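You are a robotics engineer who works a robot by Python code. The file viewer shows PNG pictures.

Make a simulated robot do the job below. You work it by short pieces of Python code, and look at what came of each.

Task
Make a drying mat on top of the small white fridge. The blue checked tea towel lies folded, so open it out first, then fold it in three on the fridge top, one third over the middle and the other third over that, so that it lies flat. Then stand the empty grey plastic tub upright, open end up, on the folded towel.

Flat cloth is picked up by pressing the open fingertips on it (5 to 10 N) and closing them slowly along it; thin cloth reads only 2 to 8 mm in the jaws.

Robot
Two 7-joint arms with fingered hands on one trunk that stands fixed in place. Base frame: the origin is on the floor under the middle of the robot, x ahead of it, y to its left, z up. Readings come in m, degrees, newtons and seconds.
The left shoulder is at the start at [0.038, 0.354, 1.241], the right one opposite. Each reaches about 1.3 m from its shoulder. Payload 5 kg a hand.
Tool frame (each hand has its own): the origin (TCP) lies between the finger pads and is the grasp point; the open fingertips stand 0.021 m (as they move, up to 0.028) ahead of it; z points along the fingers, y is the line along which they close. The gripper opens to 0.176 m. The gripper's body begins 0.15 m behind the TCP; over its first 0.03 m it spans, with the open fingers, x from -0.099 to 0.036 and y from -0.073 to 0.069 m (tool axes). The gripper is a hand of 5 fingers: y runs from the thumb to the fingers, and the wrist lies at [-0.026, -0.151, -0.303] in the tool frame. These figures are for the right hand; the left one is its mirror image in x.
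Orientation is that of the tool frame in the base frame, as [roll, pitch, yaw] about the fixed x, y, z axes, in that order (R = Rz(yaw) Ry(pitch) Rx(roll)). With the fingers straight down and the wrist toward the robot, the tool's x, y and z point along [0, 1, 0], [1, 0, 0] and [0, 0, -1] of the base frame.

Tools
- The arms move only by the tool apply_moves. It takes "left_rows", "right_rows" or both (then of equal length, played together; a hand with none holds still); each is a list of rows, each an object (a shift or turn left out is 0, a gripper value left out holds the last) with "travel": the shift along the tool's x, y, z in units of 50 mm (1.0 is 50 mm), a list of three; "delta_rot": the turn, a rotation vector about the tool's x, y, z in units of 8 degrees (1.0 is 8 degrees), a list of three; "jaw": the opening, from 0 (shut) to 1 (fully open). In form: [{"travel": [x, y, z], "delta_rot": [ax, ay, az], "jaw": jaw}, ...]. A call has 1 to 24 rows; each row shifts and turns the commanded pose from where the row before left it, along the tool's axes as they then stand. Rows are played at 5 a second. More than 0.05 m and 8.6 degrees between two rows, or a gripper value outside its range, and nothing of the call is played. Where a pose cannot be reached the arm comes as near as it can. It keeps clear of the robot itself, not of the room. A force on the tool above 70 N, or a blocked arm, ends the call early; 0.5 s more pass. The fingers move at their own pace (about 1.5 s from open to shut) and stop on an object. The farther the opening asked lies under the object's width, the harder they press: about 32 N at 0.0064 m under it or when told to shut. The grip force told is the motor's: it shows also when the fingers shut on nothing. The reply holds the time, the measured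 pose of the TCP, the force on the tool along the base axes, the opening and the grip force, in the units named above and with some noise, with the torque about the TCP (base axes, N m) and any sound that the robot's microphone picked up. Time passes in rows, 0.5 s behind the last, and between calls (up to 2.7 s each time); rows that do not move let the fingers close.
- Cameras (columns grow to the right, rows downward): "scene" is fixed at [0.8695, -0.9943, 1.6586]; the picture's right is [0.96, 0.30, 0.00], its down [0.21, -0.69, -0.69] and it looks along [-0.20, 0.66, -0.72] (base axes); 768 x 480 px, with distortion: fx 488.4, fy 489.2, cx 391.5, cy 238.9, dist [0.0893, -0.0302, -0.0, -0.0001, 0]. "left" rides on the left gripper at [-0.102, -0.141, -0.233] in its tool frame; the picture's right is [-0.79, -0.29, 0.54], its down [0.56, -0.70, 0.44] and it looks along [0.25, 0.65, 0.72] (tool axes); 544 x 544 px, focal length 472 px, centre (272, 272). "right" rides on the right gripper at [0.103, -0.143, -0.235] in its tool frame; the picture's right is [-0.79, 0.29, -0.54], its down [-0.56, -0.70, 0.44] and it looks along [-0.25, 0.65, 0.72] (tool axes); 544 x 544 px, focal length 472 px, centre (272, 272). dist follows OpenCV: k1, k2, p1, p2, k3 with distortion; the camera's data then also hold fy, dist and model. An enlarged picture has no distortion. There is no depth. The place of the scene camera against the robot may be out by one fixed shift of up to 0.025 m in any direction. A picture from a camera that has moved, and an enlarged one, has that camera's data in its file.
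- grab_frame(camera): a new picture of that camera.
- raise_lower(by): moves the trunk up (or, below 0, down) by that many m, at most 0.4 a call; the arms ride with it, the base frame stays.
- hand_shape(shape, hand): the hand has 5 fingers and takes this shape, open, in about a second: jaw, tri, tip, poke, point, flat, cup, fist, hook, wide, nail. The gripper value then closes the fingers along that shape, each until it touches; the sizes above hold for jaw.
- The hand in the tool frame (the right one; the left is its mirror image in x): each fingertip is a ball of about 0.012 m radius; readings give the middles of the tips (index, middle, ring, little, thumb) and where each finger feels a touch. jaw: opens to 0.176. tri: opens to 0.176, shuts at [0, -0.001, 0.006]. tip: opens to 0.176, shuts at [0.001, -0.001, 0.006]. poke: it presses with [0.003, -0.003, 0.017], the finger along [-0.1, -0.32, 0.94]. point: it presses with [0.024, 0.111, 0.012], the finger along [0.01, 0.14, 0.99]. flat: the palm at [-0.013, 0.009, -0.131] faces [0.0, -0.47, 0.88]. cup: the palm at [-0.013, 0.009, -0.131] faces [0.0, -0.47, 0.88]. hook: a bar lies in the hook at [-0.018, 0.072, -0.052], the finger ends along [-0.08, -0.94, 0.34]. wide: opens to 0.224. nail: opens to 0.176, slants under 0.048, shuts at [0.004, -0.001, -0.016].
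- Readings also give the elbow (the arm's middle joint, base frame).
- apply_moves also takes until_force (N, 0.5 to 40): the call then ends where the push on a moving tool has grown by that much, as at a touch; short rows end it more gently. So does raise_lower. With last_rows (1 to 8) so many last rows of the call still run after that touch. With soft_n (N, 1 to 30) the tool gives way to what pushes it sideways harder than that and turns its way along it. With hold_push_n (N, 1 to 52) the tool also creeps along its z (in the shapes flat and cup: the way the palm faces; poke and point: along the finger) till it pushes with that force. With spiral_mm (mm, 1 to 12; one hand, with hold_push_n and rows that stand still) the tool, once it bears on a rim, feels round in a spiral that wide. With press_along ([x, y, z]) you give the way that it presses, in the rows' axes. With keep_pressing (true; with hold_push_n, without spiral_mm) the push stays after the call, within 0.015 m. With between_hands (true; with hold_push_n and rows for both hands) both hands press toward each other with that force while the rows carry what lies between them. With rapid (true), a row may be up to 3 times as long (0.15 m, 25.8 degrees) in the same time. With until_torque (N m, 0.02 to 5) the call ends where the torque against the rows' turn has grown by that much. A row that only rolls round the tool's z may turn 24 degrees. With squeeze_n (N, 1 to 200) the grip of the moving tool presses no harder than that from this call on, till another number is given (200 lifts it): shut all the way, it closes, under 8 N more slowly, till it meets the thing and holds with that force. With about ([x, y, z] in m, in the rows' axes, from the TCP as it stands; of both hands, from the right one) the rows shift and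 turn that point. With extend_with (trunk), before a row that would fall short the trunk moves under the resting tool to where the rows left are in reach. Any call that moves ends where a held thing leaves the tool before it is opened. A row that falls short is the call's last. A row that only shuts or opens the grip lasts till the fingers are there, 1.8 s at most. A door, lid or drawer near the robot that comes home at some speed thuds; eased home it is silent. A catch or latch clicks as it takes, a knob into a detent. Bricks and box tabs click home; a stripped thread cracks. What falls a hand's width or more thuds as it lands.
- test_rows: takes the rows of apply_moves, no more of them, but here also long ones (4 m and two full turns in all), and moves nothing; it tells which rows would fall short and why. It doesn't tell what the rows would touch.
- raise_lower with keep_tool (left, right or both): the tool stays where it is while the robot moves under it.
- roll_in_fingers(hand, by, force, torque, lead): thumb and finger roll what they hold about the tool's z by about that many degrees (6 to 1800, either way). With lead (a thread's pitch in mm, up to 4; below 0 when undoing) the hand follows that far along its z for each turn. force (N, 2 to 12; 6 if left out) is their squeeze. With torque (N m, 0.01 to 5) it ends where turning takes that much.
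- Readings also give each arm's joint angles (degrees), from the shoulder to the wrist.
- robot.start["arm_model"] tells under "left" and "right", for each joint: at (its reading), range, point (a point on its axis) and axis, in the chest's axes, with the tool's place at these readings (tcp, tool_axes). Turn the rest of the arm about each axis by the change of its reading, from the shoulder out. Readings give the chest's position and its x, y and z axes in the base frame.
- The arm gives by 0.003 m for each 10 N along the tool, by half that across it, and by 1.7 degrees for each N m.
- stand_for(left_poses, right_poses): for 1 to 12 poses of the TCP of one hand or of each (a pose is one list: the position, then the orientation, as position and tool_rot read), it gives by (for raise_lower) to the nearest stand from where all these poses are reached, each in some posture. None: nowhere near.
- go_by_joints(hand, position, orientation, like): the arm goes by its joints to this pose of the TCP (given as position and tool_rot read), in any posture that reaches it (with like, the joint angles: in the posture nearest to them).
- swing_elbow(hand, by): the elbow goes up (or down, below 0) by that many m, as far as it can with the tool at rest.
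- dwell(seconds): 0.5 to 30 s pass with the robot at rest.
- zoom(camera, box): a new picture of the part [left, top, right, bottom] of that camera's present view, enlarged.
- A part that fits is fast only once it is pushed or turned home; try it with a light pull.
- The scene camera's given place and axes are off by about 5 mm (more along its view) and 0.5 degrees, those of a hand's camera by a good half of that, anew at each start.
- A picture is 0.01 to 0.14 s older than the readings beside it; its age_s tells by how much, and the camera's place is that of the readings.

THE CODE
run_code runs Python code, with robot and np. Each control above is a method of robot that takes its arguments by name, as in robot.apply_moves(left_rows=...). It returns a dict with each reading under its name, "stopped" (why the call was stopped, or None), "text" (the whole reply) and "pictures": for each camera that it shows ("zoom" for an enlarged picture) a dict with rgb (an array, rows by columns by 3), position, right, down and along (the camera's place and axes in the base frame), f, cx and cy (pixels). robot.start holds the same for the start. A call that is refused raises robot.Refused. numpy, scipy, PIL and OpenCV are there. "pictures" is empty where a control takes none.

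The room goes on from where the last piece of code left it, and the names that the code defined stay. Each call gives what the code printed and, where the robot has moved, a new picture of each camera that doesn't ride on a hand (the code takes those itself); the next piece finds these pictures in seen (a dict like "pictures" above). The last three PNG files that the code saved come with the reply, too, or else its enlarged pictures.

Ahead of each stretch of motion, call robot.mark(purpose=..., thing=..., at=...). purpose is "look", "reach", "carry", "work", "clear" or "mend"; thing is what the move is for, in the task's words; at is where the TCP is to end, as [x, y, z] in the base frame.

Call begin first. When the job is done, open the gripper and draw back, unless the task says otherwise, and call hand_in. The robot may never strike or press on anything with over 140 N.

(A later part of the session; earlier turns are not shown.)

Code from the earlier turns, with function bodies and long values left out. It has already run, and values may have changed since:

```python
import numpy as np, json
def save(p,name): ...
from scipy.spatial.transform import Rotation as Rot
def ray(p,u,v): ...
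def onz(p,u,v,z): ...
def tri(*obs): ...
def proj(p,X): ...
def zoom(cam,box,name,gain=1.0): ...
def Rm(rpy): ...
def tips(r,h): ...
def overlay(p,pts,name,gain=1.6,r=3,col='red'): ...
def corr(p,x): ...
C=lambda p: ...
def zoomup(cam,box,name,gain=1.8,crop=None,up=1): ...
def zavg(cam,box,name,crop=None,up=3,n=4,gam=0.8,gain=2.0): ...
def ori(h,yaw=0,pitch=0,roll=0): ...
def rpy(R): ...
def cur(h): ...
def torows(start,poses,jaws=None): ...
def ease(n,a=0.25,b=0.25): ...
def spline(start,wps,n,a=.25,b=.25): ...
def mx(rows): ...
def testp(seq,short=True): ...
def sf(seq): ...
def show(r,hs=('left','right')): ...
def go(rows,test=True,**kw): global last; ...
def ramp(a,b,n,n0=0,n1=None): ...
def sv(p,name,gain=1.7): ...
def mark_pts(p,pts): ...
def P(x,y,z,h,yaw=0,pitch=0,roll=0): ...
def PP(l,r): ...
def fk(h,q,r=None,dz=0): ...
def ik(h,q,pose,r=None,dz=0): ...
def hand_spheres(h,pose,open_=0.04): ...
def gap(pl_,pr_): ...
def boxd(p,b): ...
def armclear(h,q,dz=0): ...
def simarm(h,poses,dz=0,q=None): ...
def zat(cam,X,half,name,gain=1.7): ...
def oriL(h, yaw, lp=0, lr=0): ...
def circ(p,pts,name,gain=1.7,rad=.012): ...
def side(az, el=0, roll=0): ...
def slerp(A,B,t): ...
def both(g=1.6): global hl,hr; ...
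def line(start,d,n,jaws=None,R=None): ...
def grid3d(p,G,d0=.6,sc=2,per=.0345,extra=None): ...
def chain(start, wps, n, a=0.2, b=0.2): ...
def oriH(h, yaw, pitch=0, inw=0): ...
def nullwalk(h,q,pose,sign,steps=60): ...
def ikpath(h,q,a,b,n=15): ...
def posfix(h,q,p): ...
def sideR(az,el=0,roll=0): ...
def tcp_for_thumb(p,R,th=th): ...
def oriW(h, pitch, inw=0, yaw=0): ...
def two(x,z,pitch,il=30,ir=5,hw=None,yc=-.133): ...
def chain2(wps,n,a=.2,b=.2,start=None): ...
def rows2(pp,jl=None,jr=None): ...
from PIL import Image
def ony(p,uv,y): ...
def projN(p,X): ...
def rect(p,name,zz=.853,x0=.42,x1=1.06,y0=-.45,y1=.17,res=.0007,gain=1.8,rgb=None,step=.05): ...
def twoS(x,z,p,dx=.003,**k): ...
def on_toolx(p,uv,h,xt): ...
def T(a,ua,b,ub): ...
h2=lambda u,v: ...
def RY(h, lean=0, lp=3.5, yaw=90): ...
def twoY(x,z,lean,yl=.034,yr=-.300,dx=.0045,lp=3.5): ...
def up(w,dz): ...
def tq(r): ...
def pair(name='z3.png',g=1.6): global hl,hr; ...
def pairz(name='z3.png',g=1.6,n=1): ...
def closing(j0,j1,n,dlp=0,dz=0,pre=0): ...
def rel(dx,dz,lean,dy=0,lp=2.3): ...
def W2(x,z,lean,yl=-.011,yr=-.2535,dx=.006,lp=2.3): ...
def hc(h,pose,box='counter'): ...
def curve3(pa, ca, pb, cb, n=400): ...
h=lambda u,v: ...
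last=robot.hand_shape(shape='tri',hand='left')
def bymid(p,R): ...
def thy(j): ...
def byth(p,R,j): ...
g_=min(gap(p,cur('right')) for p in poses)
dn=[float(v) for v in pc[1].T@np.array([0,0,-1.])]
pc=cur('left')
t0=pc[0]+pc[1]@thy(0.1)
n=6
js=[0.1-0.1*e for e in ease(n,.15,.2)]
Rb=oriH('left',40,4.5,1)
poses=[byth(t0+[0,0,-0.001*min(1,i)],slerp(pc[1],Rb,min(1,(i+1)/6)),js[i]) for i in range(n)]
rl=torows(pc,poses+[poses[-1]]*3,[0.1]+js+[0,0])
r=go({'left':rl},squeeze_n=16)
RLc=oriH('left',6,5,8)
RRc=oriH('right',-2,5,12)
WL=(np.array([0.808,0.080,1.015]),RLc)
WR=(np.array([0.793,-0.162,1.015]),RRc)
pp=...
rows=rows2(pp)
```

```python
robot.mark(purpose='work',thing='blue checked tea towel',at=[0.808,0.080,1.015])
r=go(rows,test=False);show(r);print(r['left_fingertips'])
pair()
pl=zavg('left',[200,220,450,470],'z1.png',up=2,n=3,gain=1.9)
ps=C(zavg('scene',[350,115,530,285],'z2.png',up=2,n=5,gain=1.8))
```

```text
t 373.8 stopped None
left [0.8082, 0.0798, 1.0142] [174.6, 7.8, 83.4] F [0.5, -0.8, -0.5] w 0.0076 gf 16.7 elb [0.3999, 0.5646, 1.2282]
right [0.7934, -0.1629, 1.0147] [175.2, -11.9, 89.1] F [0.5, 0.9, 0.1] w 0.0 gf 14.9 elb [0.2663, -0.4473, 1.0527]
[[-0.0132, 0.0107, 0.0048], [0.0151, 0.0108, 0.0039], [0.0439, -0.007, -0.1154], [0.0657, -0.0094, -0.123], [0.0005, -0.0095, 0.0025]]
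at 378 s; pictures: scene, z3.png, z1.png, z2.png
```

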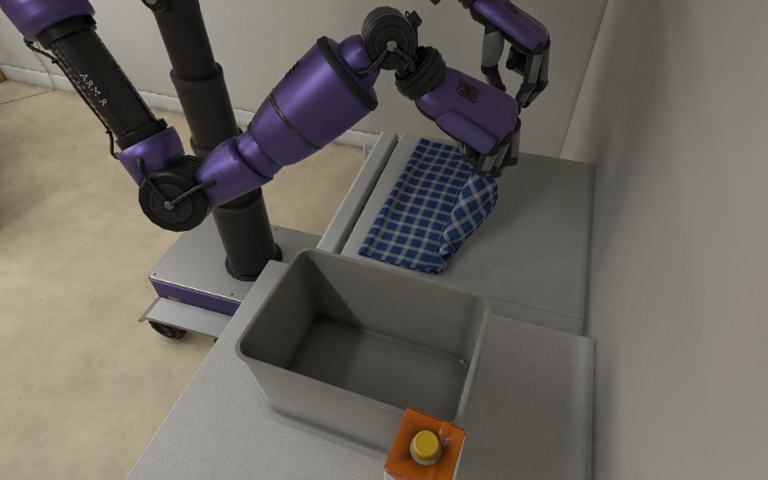

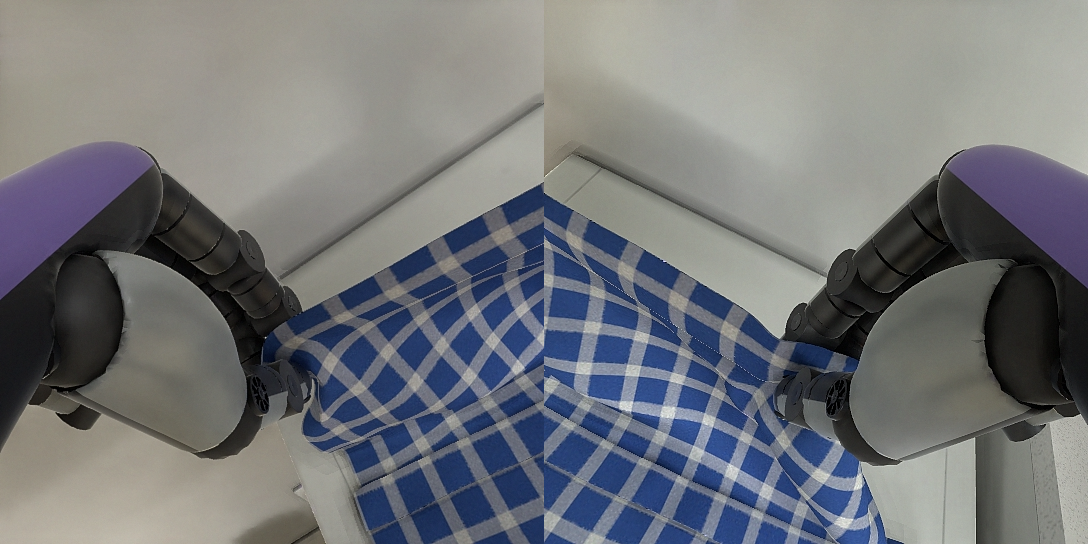

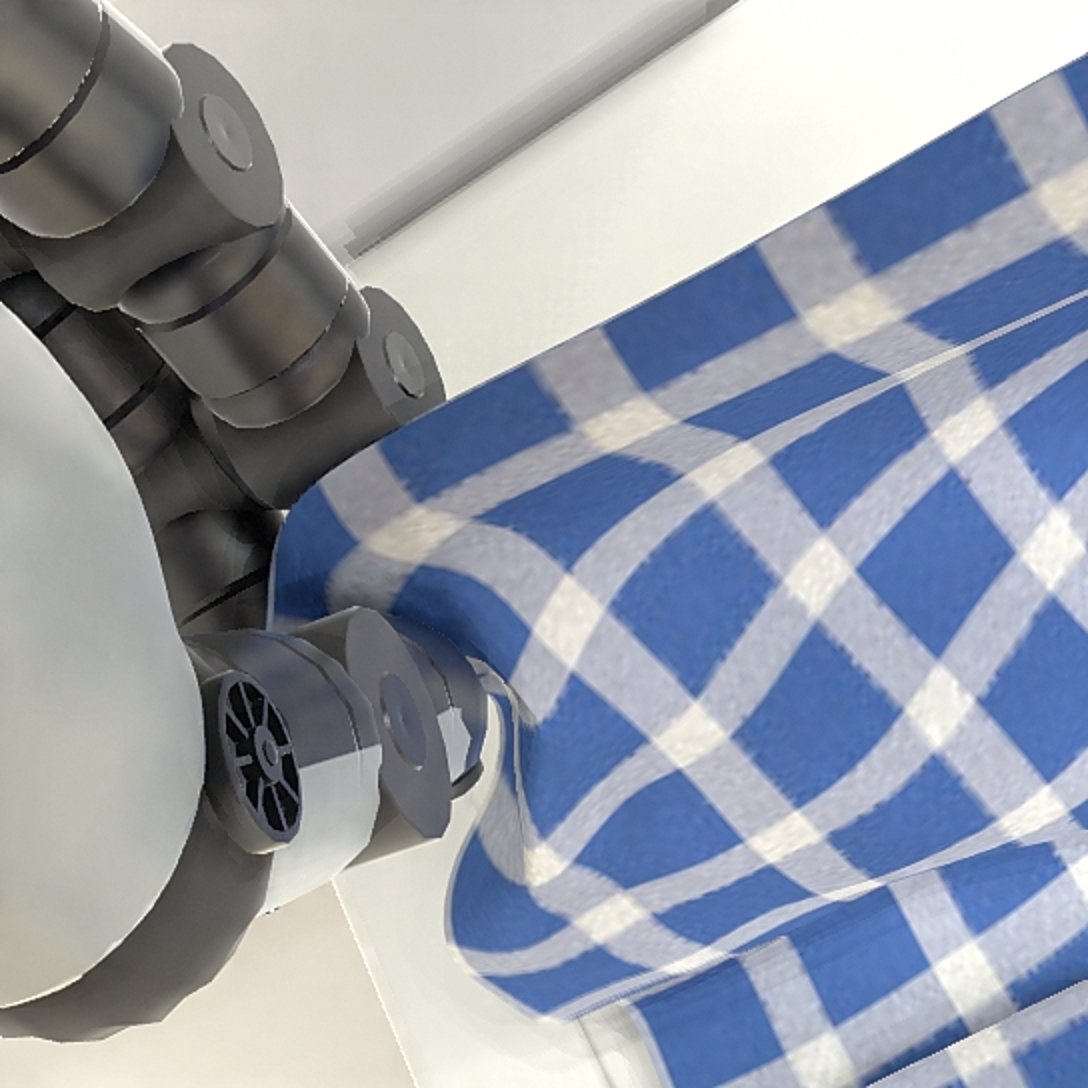

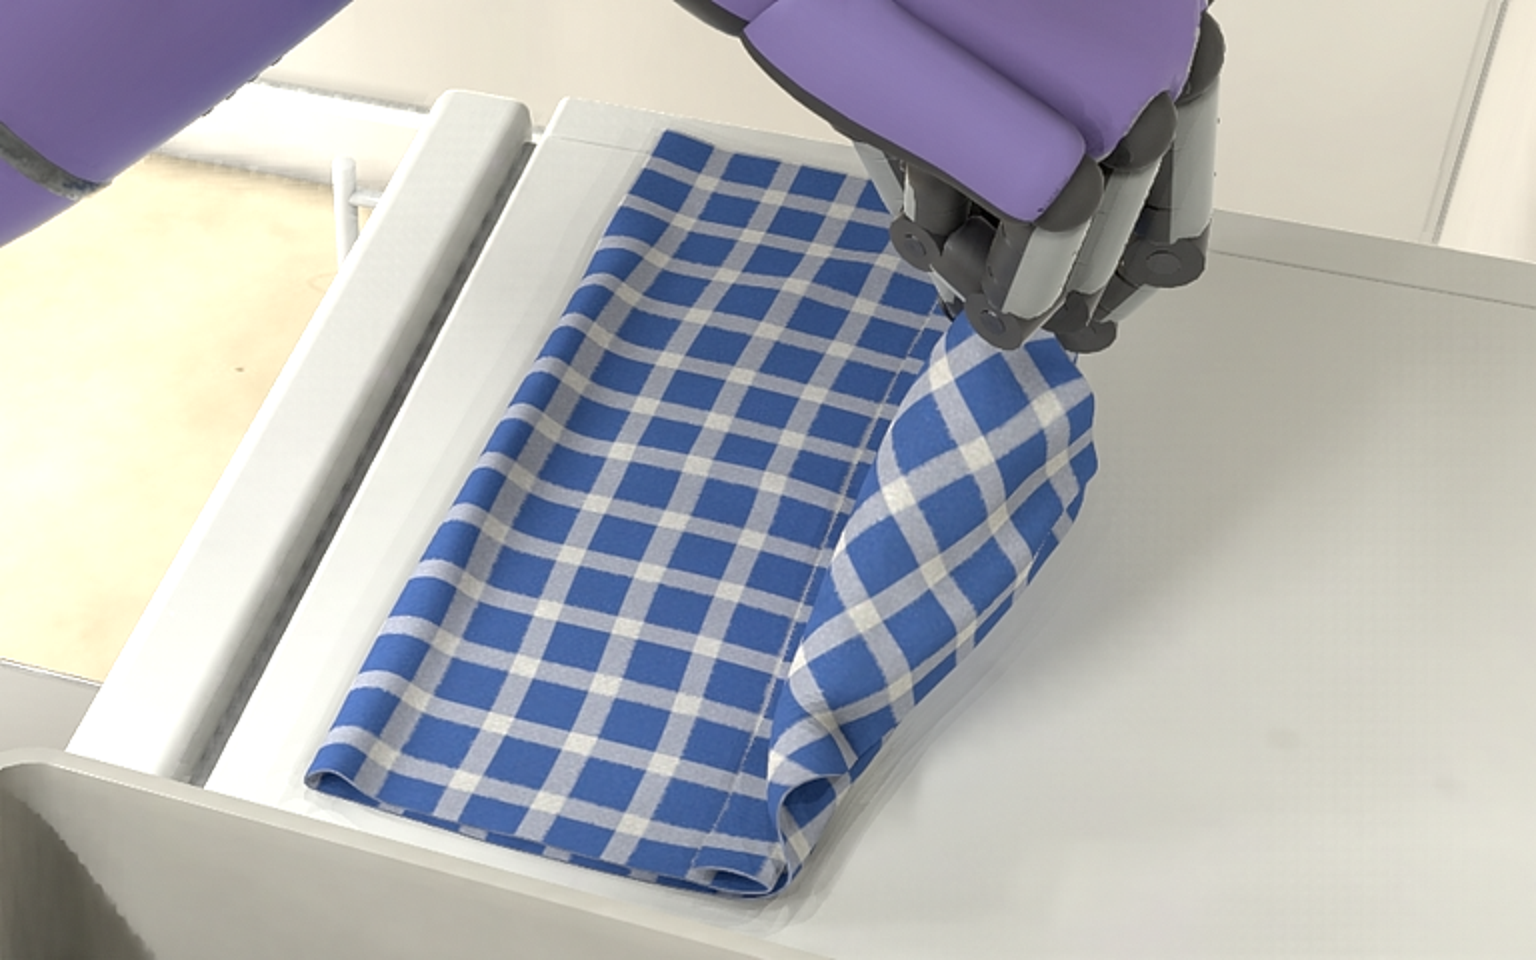

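```python
pr0=zavg('right',[200,300,400,500],'z1.png',up=2,n=3,gain=2.0)
rr=line(cur('right'),[-0.002,-0.04,0],8,[0.0]*8)
robot.mark(purpose='work',thing='blue checked tea towel',at=[0.785,-0.31,1.015])
r=go({'right':rr},squeeze_n=3,until_force=9);show(r);print(r['right_fingertips'])
pair()
pr=zavg('right',[200,300,400,500],'z2.png',up=2,n=3,gain=2.0)
```

```text
t 384.2 stopped stopped in row 8 (right hand): the force on the tool changed by as much as was asked; the commanded pose now lies on the row's line, as far along as the tool got
left [0.8063, 0.0742, 1.0152] [174.8, 8.1, 82.9] F [-1.2, -4.5, -0.6] w 0.0075 gf 15.9 elb [0.4033, 0.5626, 1.2269]
right [0.7907, -0.1925, 1.0154] [175.1, -12.2, 89.2] F [0.6, 4.7, 0.2] w 0.0 gf 3.0 elb [0.2596, -0.4688, 1.0523]
[[0.0146, 0.0045, 0.0069], [-0.0161, 0.0036, 0.0059], [-0.0426, -0.0098, -0.1071], [-0.064, -0.0115, -0.1173], [0.0012, -0.0168, 0.0065]]
at 386 s; pictures: scene, z1.png, z3.png, z2.png
```

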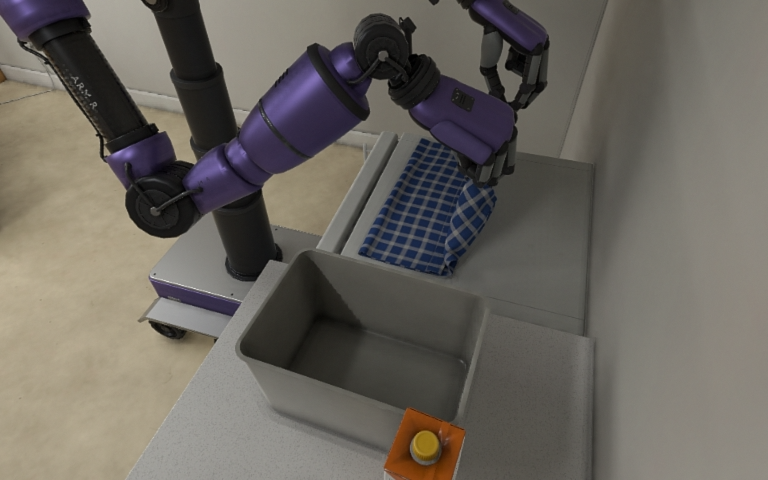

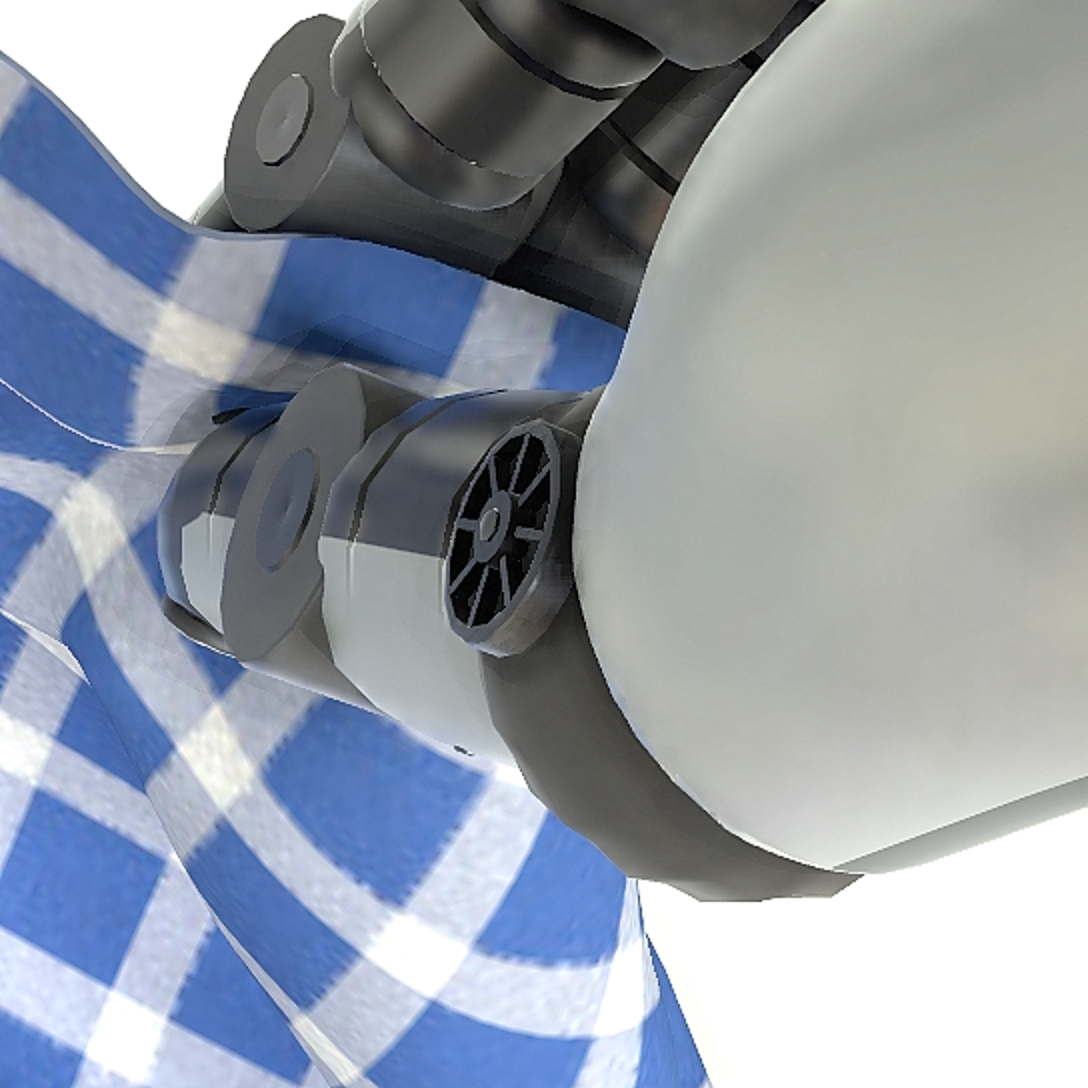

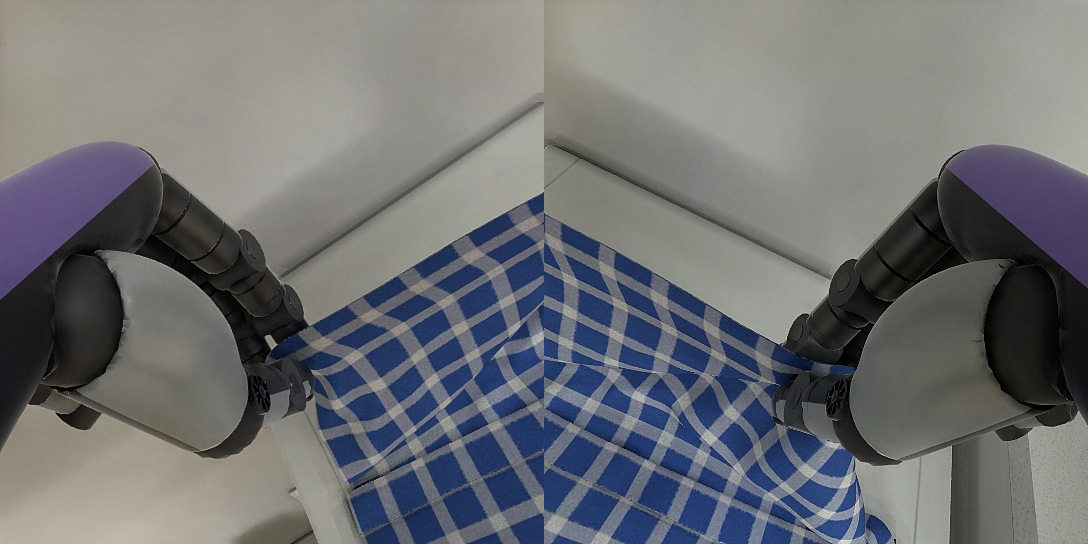

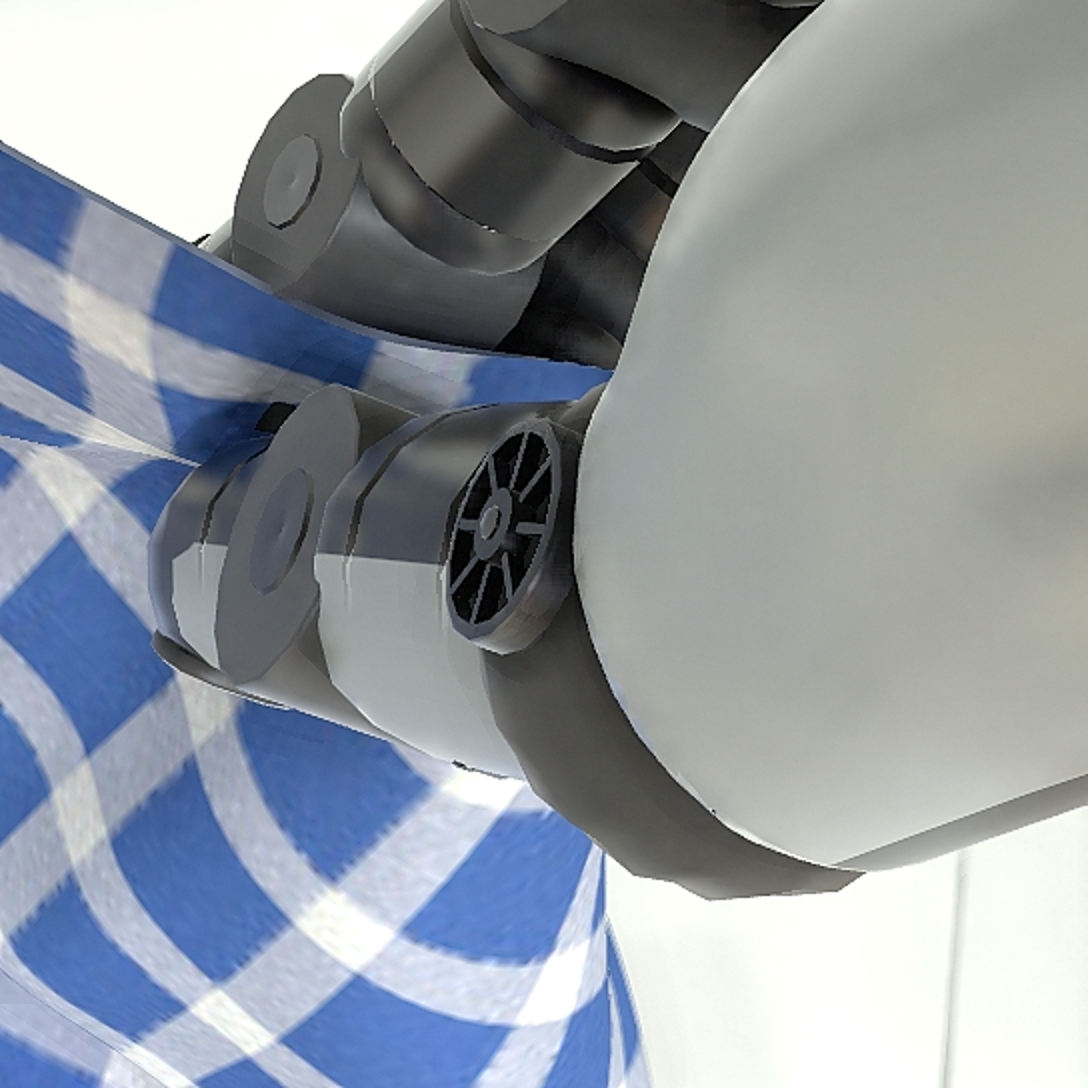

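```python
pl=zavg('left',[200,220,450,470],'z1.png',up=2,n=3,gain=1.9)
print(last['left_fingertips'])
```

```text
[[-0.0149, 0.0136, 0.0063], [0.0151, 0.0108, 0.0039], [0.0439, -0.007, -0.1154], [0.0657, -0.0094, -0.123], [-0.0022, -0.0087, 0.0014]]
at 390 s; pictures: z1.png
```

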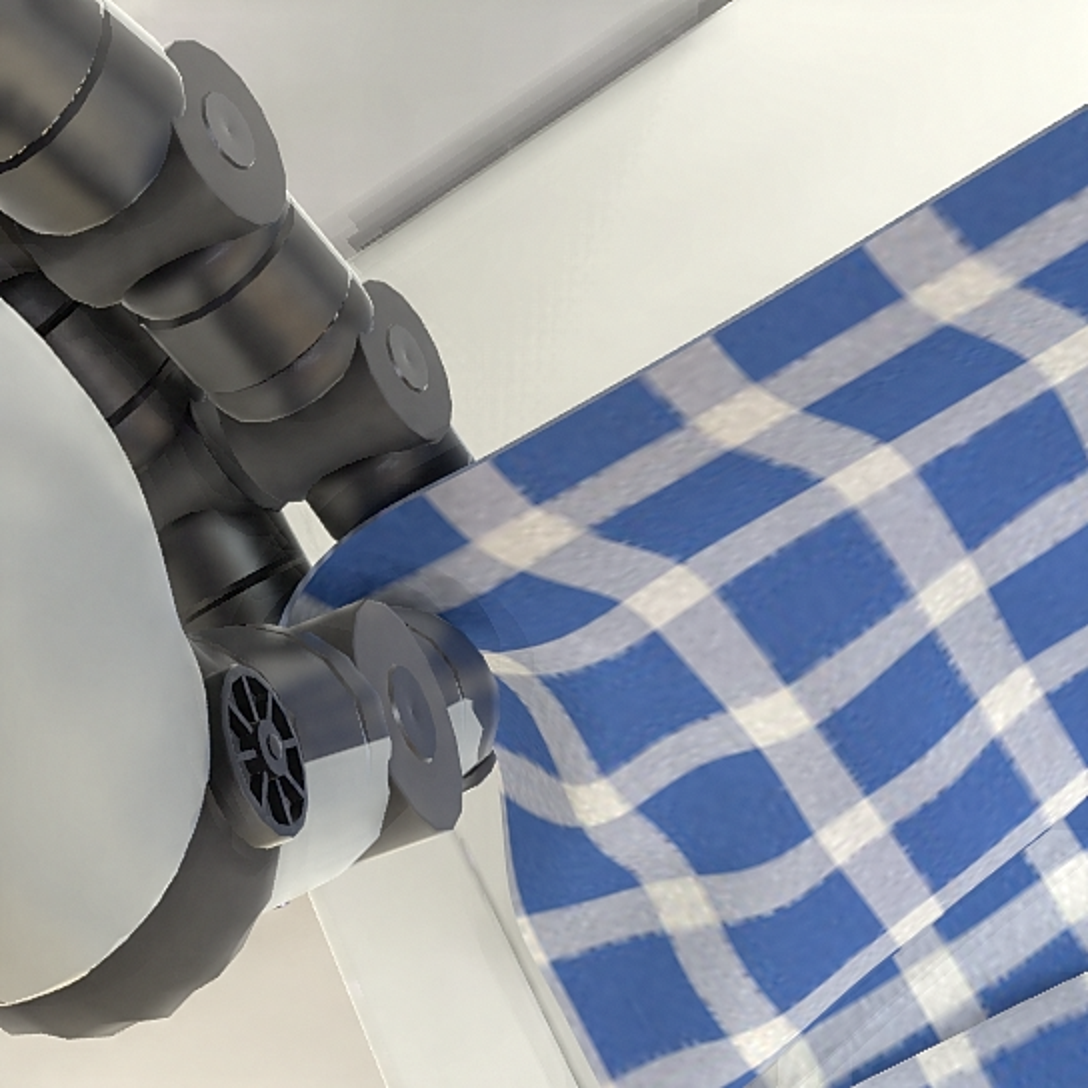

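```python
rr=line(cur('right'),[-0.002,-0.045,0],9,[0.0]*9)
r=go({'right':rr},squeeze_n=1,until_force=5);show(r);print(r['right_fingertips'])
pl=zavg('left',[200,220,450,470],'z1.png',up=1,n=1,gain=1.9)
pr=zavg('right',[200,300,400,500],'z2.png',up=1,n=1,gain=2.0)
a=np.hstack([np.array(Image.open('z1.png')),np.array(Image.open('z2.png'))]);Image.fromarray(a).resize((1632,816),Image.BICUBIC).save('z3.png')
import os
os.remove('z1.png');os.remove('z2.png')
```

```text
t 394.2 stopped stopped in row 4 (right hand): the force on the tool changed by as much as was asked; the commanded pose now lies on the row's line, as far along as the tool got
left [0.8055, 0.0724, 1.0169] [174.9, 8.1, 82.9] F [0.1, -1.4, -0.8] w 0.0076 gf 16.0 elb [0.4027, 0.5619, 1.2243]
right [0.79, -0.2009, 1.0164] [175.0, -11.7, 88.6] F [0.4, 2.5, 0.1] w 0.0 gf 0.5 elb [0.2543, -0.4748, 1.0517]
[[0.015, 0.0034, 0.0071], [-0.0167, 0.0042, 0.0062], [-0.0426, -0.012, -0.1018], [-0.0628, -0.0144, -0.1119], [0.0005, -0.0178, 0.0075]]
at 395 s; pictures: scene, z3.png
```

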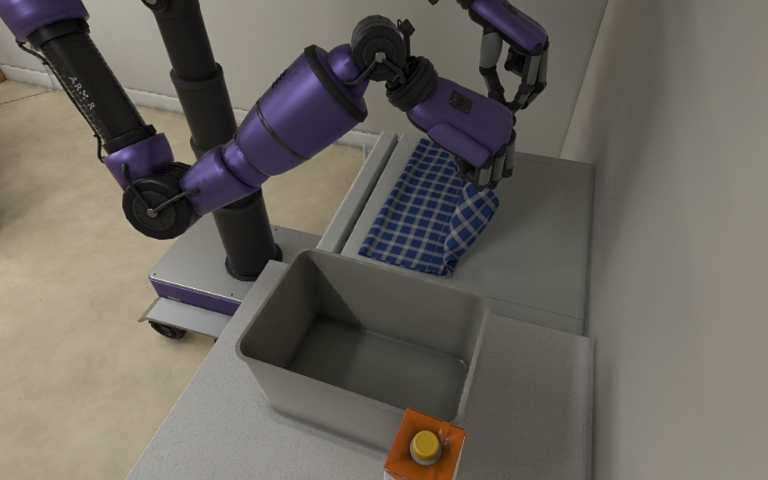

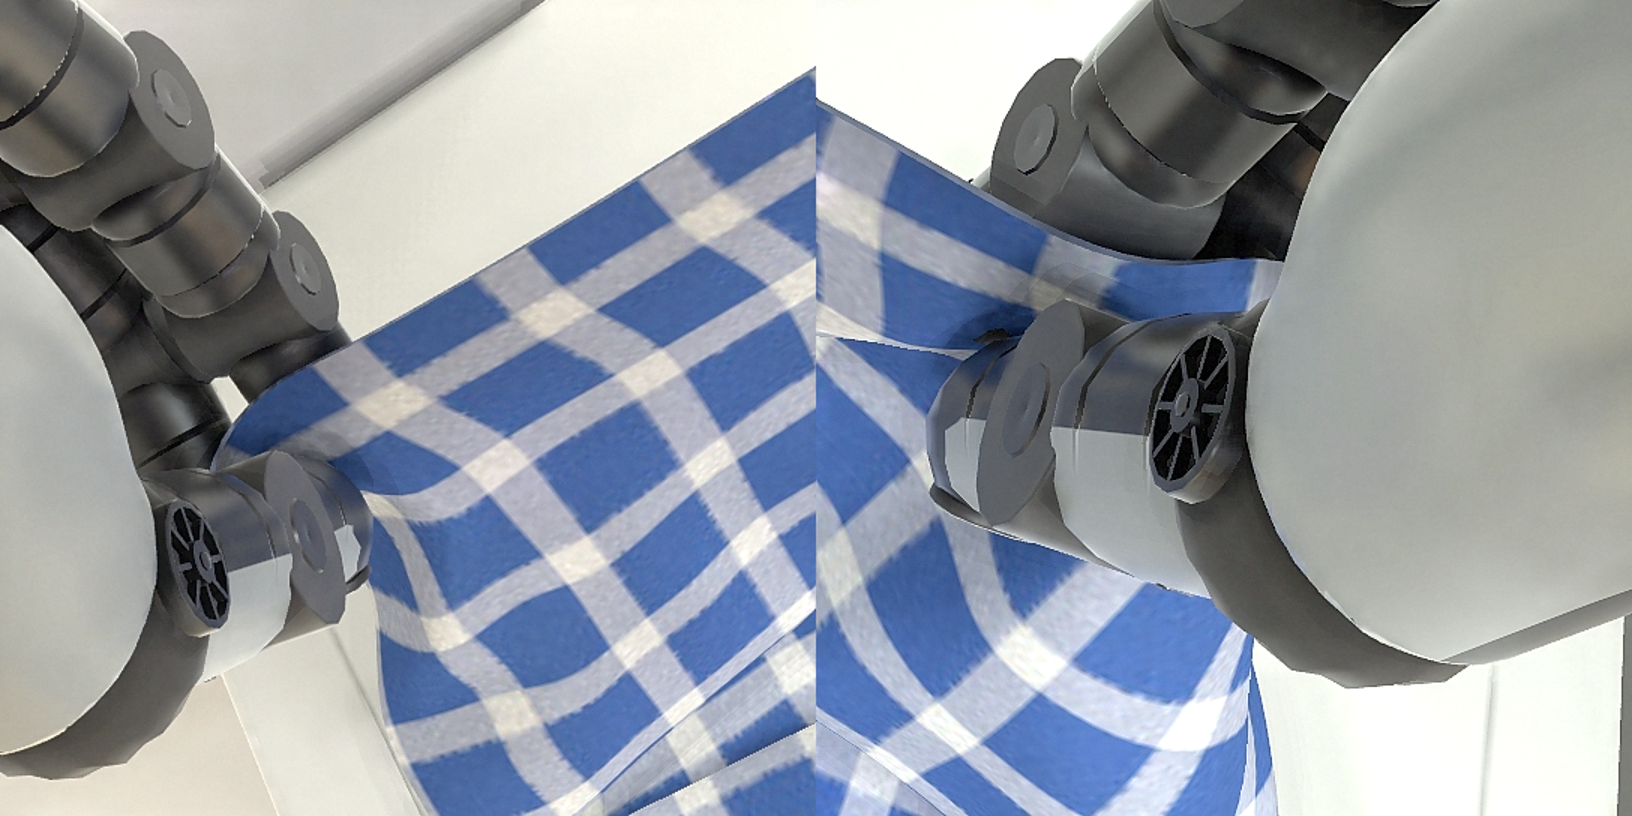

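```python
def two_z():
    a=robot.zoom(camera='left',box=[200,220,450,470])['pictures']['zoom']['rgb'];b=robot.zoom(camera='right',box=[170,280,420,530])['pictures']['zoom']['rgb']
    im=255*np.clip(np.hstack([a,b]).astype(float)*1.9/255,0,1)**.8
    Image.fromarray(im.astype(np.uint8)).resize((1632,816),Image.BICUBIC).save('z3.png')
rr=line(cur('right'),[-0.003,-0.05,0],10,[0.0]*10)
r=go({'right':rr},squeeze_n=1,until_force=11);show(r);print(r['right_fingertips'])
two_z()
```

```text
t 400.7 stopped None
left [0.8062, 0.0714, 1.016] [174.9, 8.1, 82.8] F [-0.8, -6.5, -0.2] w 0.0076 gf 16.5 elb [0.4018, 0.5582, 1.2243]
right [0.7877, -0.2499, 1.0143] [174.9, -12.0, 88.6] F [0.5, 6.6, 0.8] w 0.0 gf 0.9 elb [0.2398, -0.502, 1.0515]
[[0.0156, 0.0052, 0.008], [-0.0142, 0.0049, 0.0071], [-0.0426, -0.012, -0.1018], [-0.0641, -0.0143, -0.1119], [0.0016, -0.016, 0.0054]]
at 401 s; pictures: scene, z3.png
```

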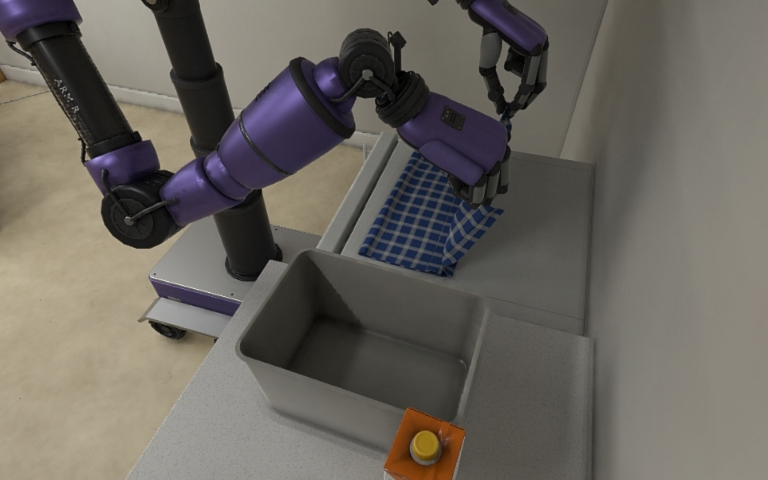

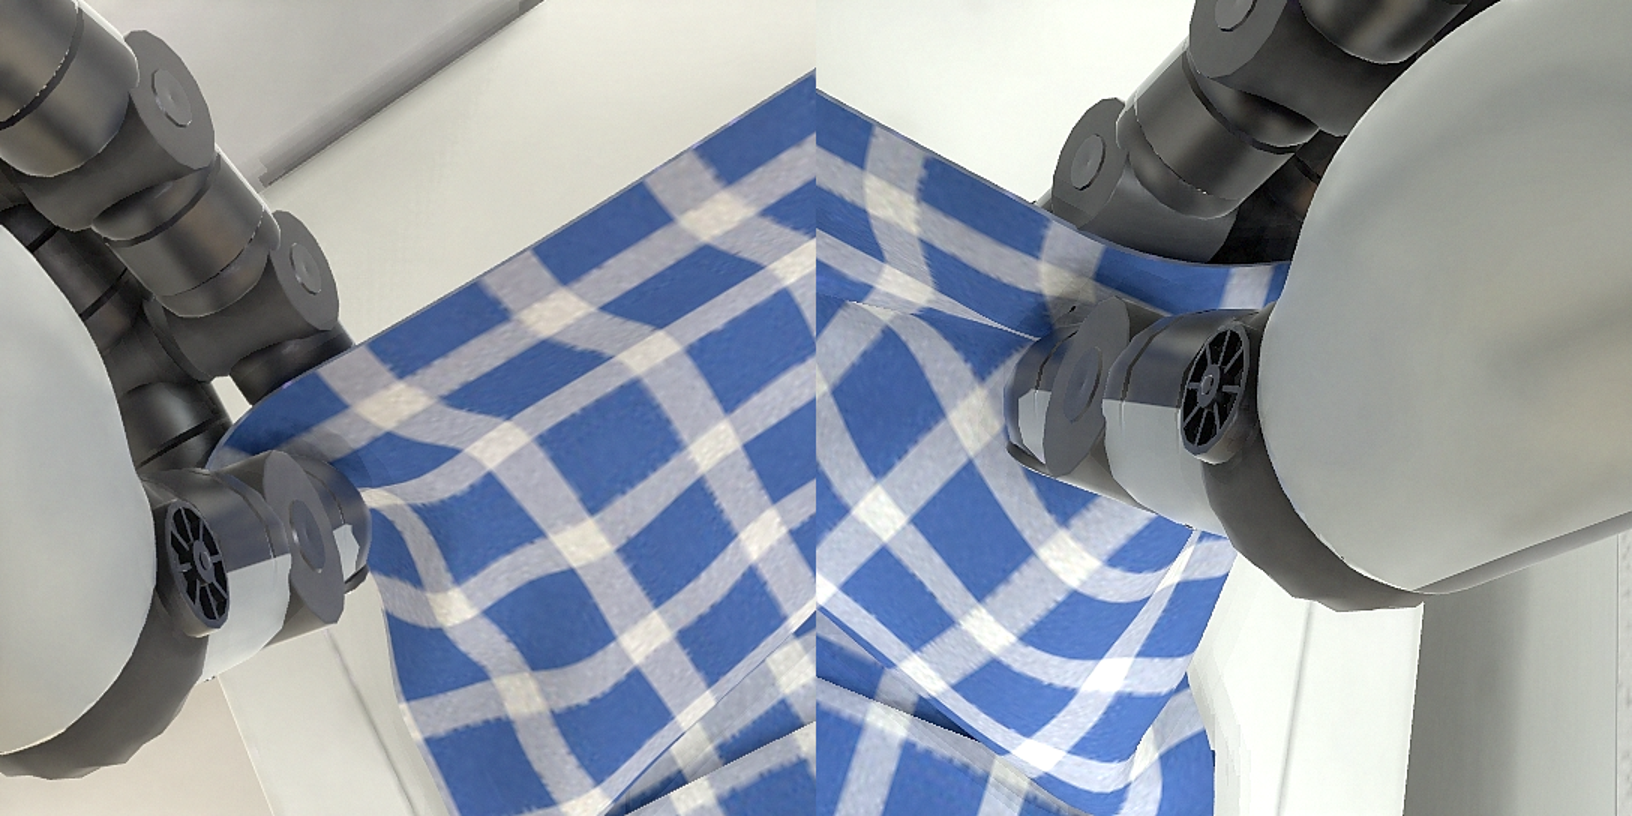

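```python
rr=line(cur('right'),[-0.003,-0.05,0],10,[0.0]*10)
r=go({'right':rr},squeeze_n=1,until_force=6);show(r);print(r['right_fingertips'])
two_z()
ps=C(zavg('scene',[420,160,516,260],'z2.png',up=2,n=2,gain=1.8))
```

```text
t 404.6 stopped None
left [0.8064, 0.0717, 1.0159] [174.9, 8.1, 82.8] F [-0.5, -6.9, -0.3] w 0.0076 gf 15.4 elb [0.4018, 0.5582, 1.2243]
right [0.7866, -0.2993, 1.0155] [174.9, -12.0, 88.7] F [0.3, 7.7, 0.7] w 0.0 gf 0.7 elb [0.226, -0.5348, 1.0564]
[[0.0156, 0.0052, 0.008], [-0.0142, 0.0049, 0.0071], [-0.0426, -0.012, -0.1018], [-0.0641, -0.0143, -0.1119], [0.0016, -0.016, 0.0054]]
at 405 s; pictures: scene, z3.png, z2.png
```

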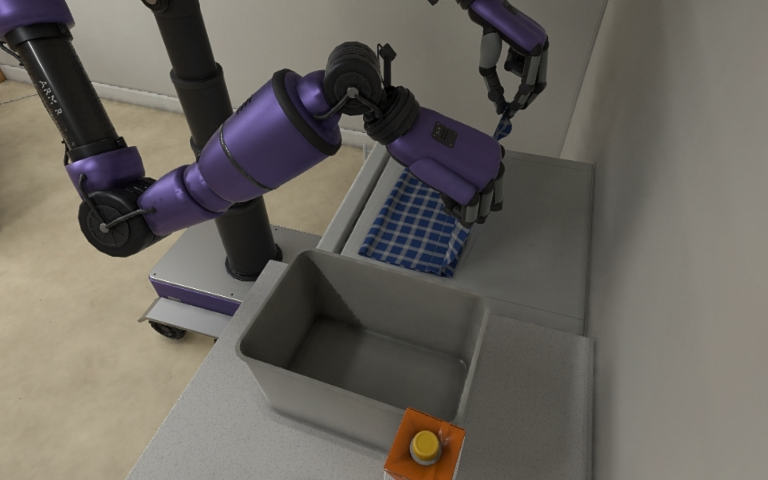

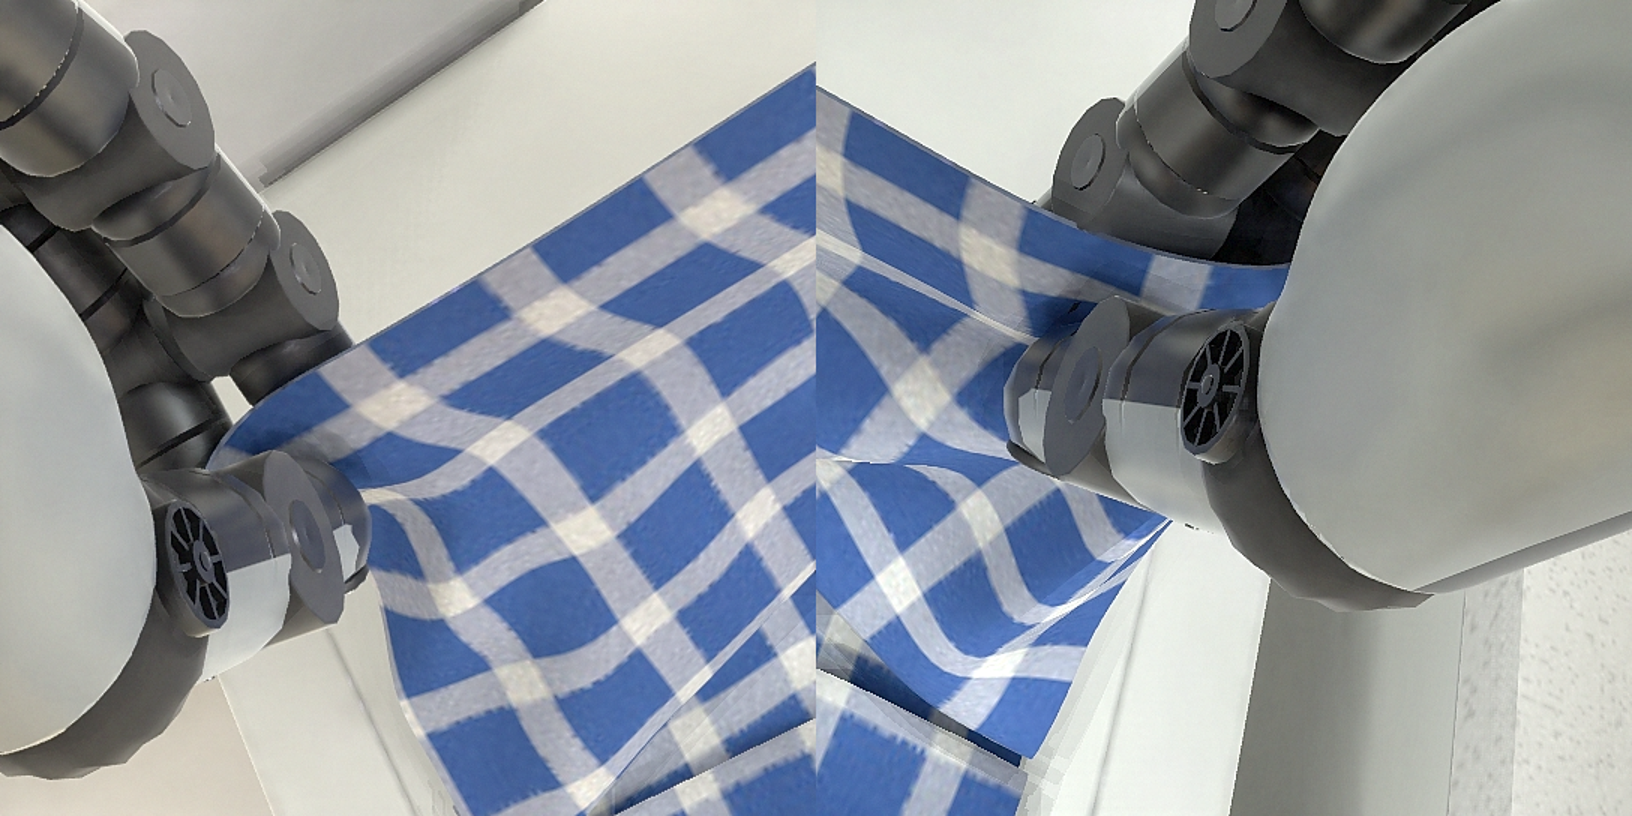

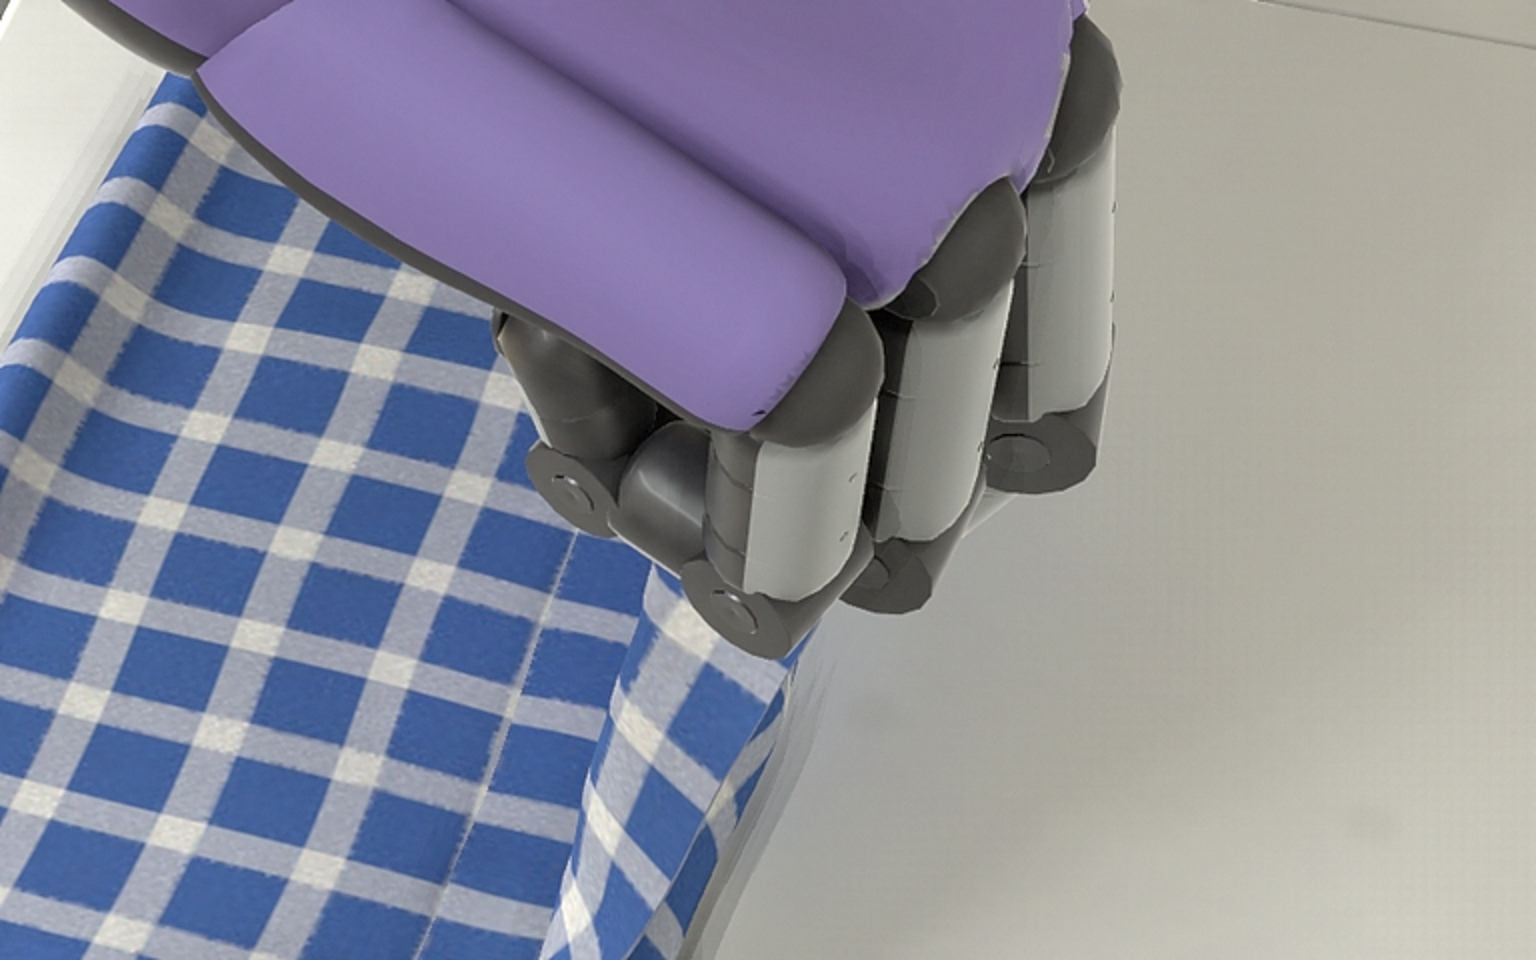

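```python
rr=line(cur('right'),[-0.0015,-0.027,0],6,[0.0]*6)
r=go({'right':rr},squeeze_n=1,until_force=6);show(r)
rr=[{'jaw':0.0}]*2+line(cur('right'),[0.0005,0.010,0],3,[0.0]*3)
r=go({'right':rr},squeeze_n=14);show(r);print(r['right_fingertips'])
pair('z1.png')
two_z()
ps=C(zavg('scene',[350,115,530,285],'z2.png',up=2,n=4,gain=1.8))
```

```text
t 406.8 stopped None
left [0.8062, 0.0712, 1.016] [174.9, 8.2, 82.8] F [-0.4, -8.1, -0.4] w 0.0076 gf 15.7 elb [0.4018, 0.5582, 1.2243]
right [0.7844, -0.3251, 1.0152] [174.9, -12.0, 88.7] F [0.3, 7.5, 0.2] w 0.0 gf 0.8 elb [0.2171, -0.5544, 1.0594]
t 408.6 stopped None
left [0.806, 0.0718, 1.0156] [174.9, 8.1, 82.9] F [0.0, -2.7, -0.7] w 0.0076 gf 15.7 elb [0.4014, 0.5589, 1.2244]
right [0.7847, -0.3196, 1.0163] [174.9, -11.8, 88.7] F [0.4, 3.9, 0.0] w 0.0 gf 14.3 elb [0.2204, -0.545, 1.0602]
[[0.016, 0.0039, 0.0074], [-0.0162, 0.0032, 0.007], [-0.0437, -0.0084, -0.1137], [-0.0647, -0.0108, -0.1234], [0.0016, -0.016, 0.0054]]
at 412 s; pictures: scene, z1.png, z3.png, z2.png
```

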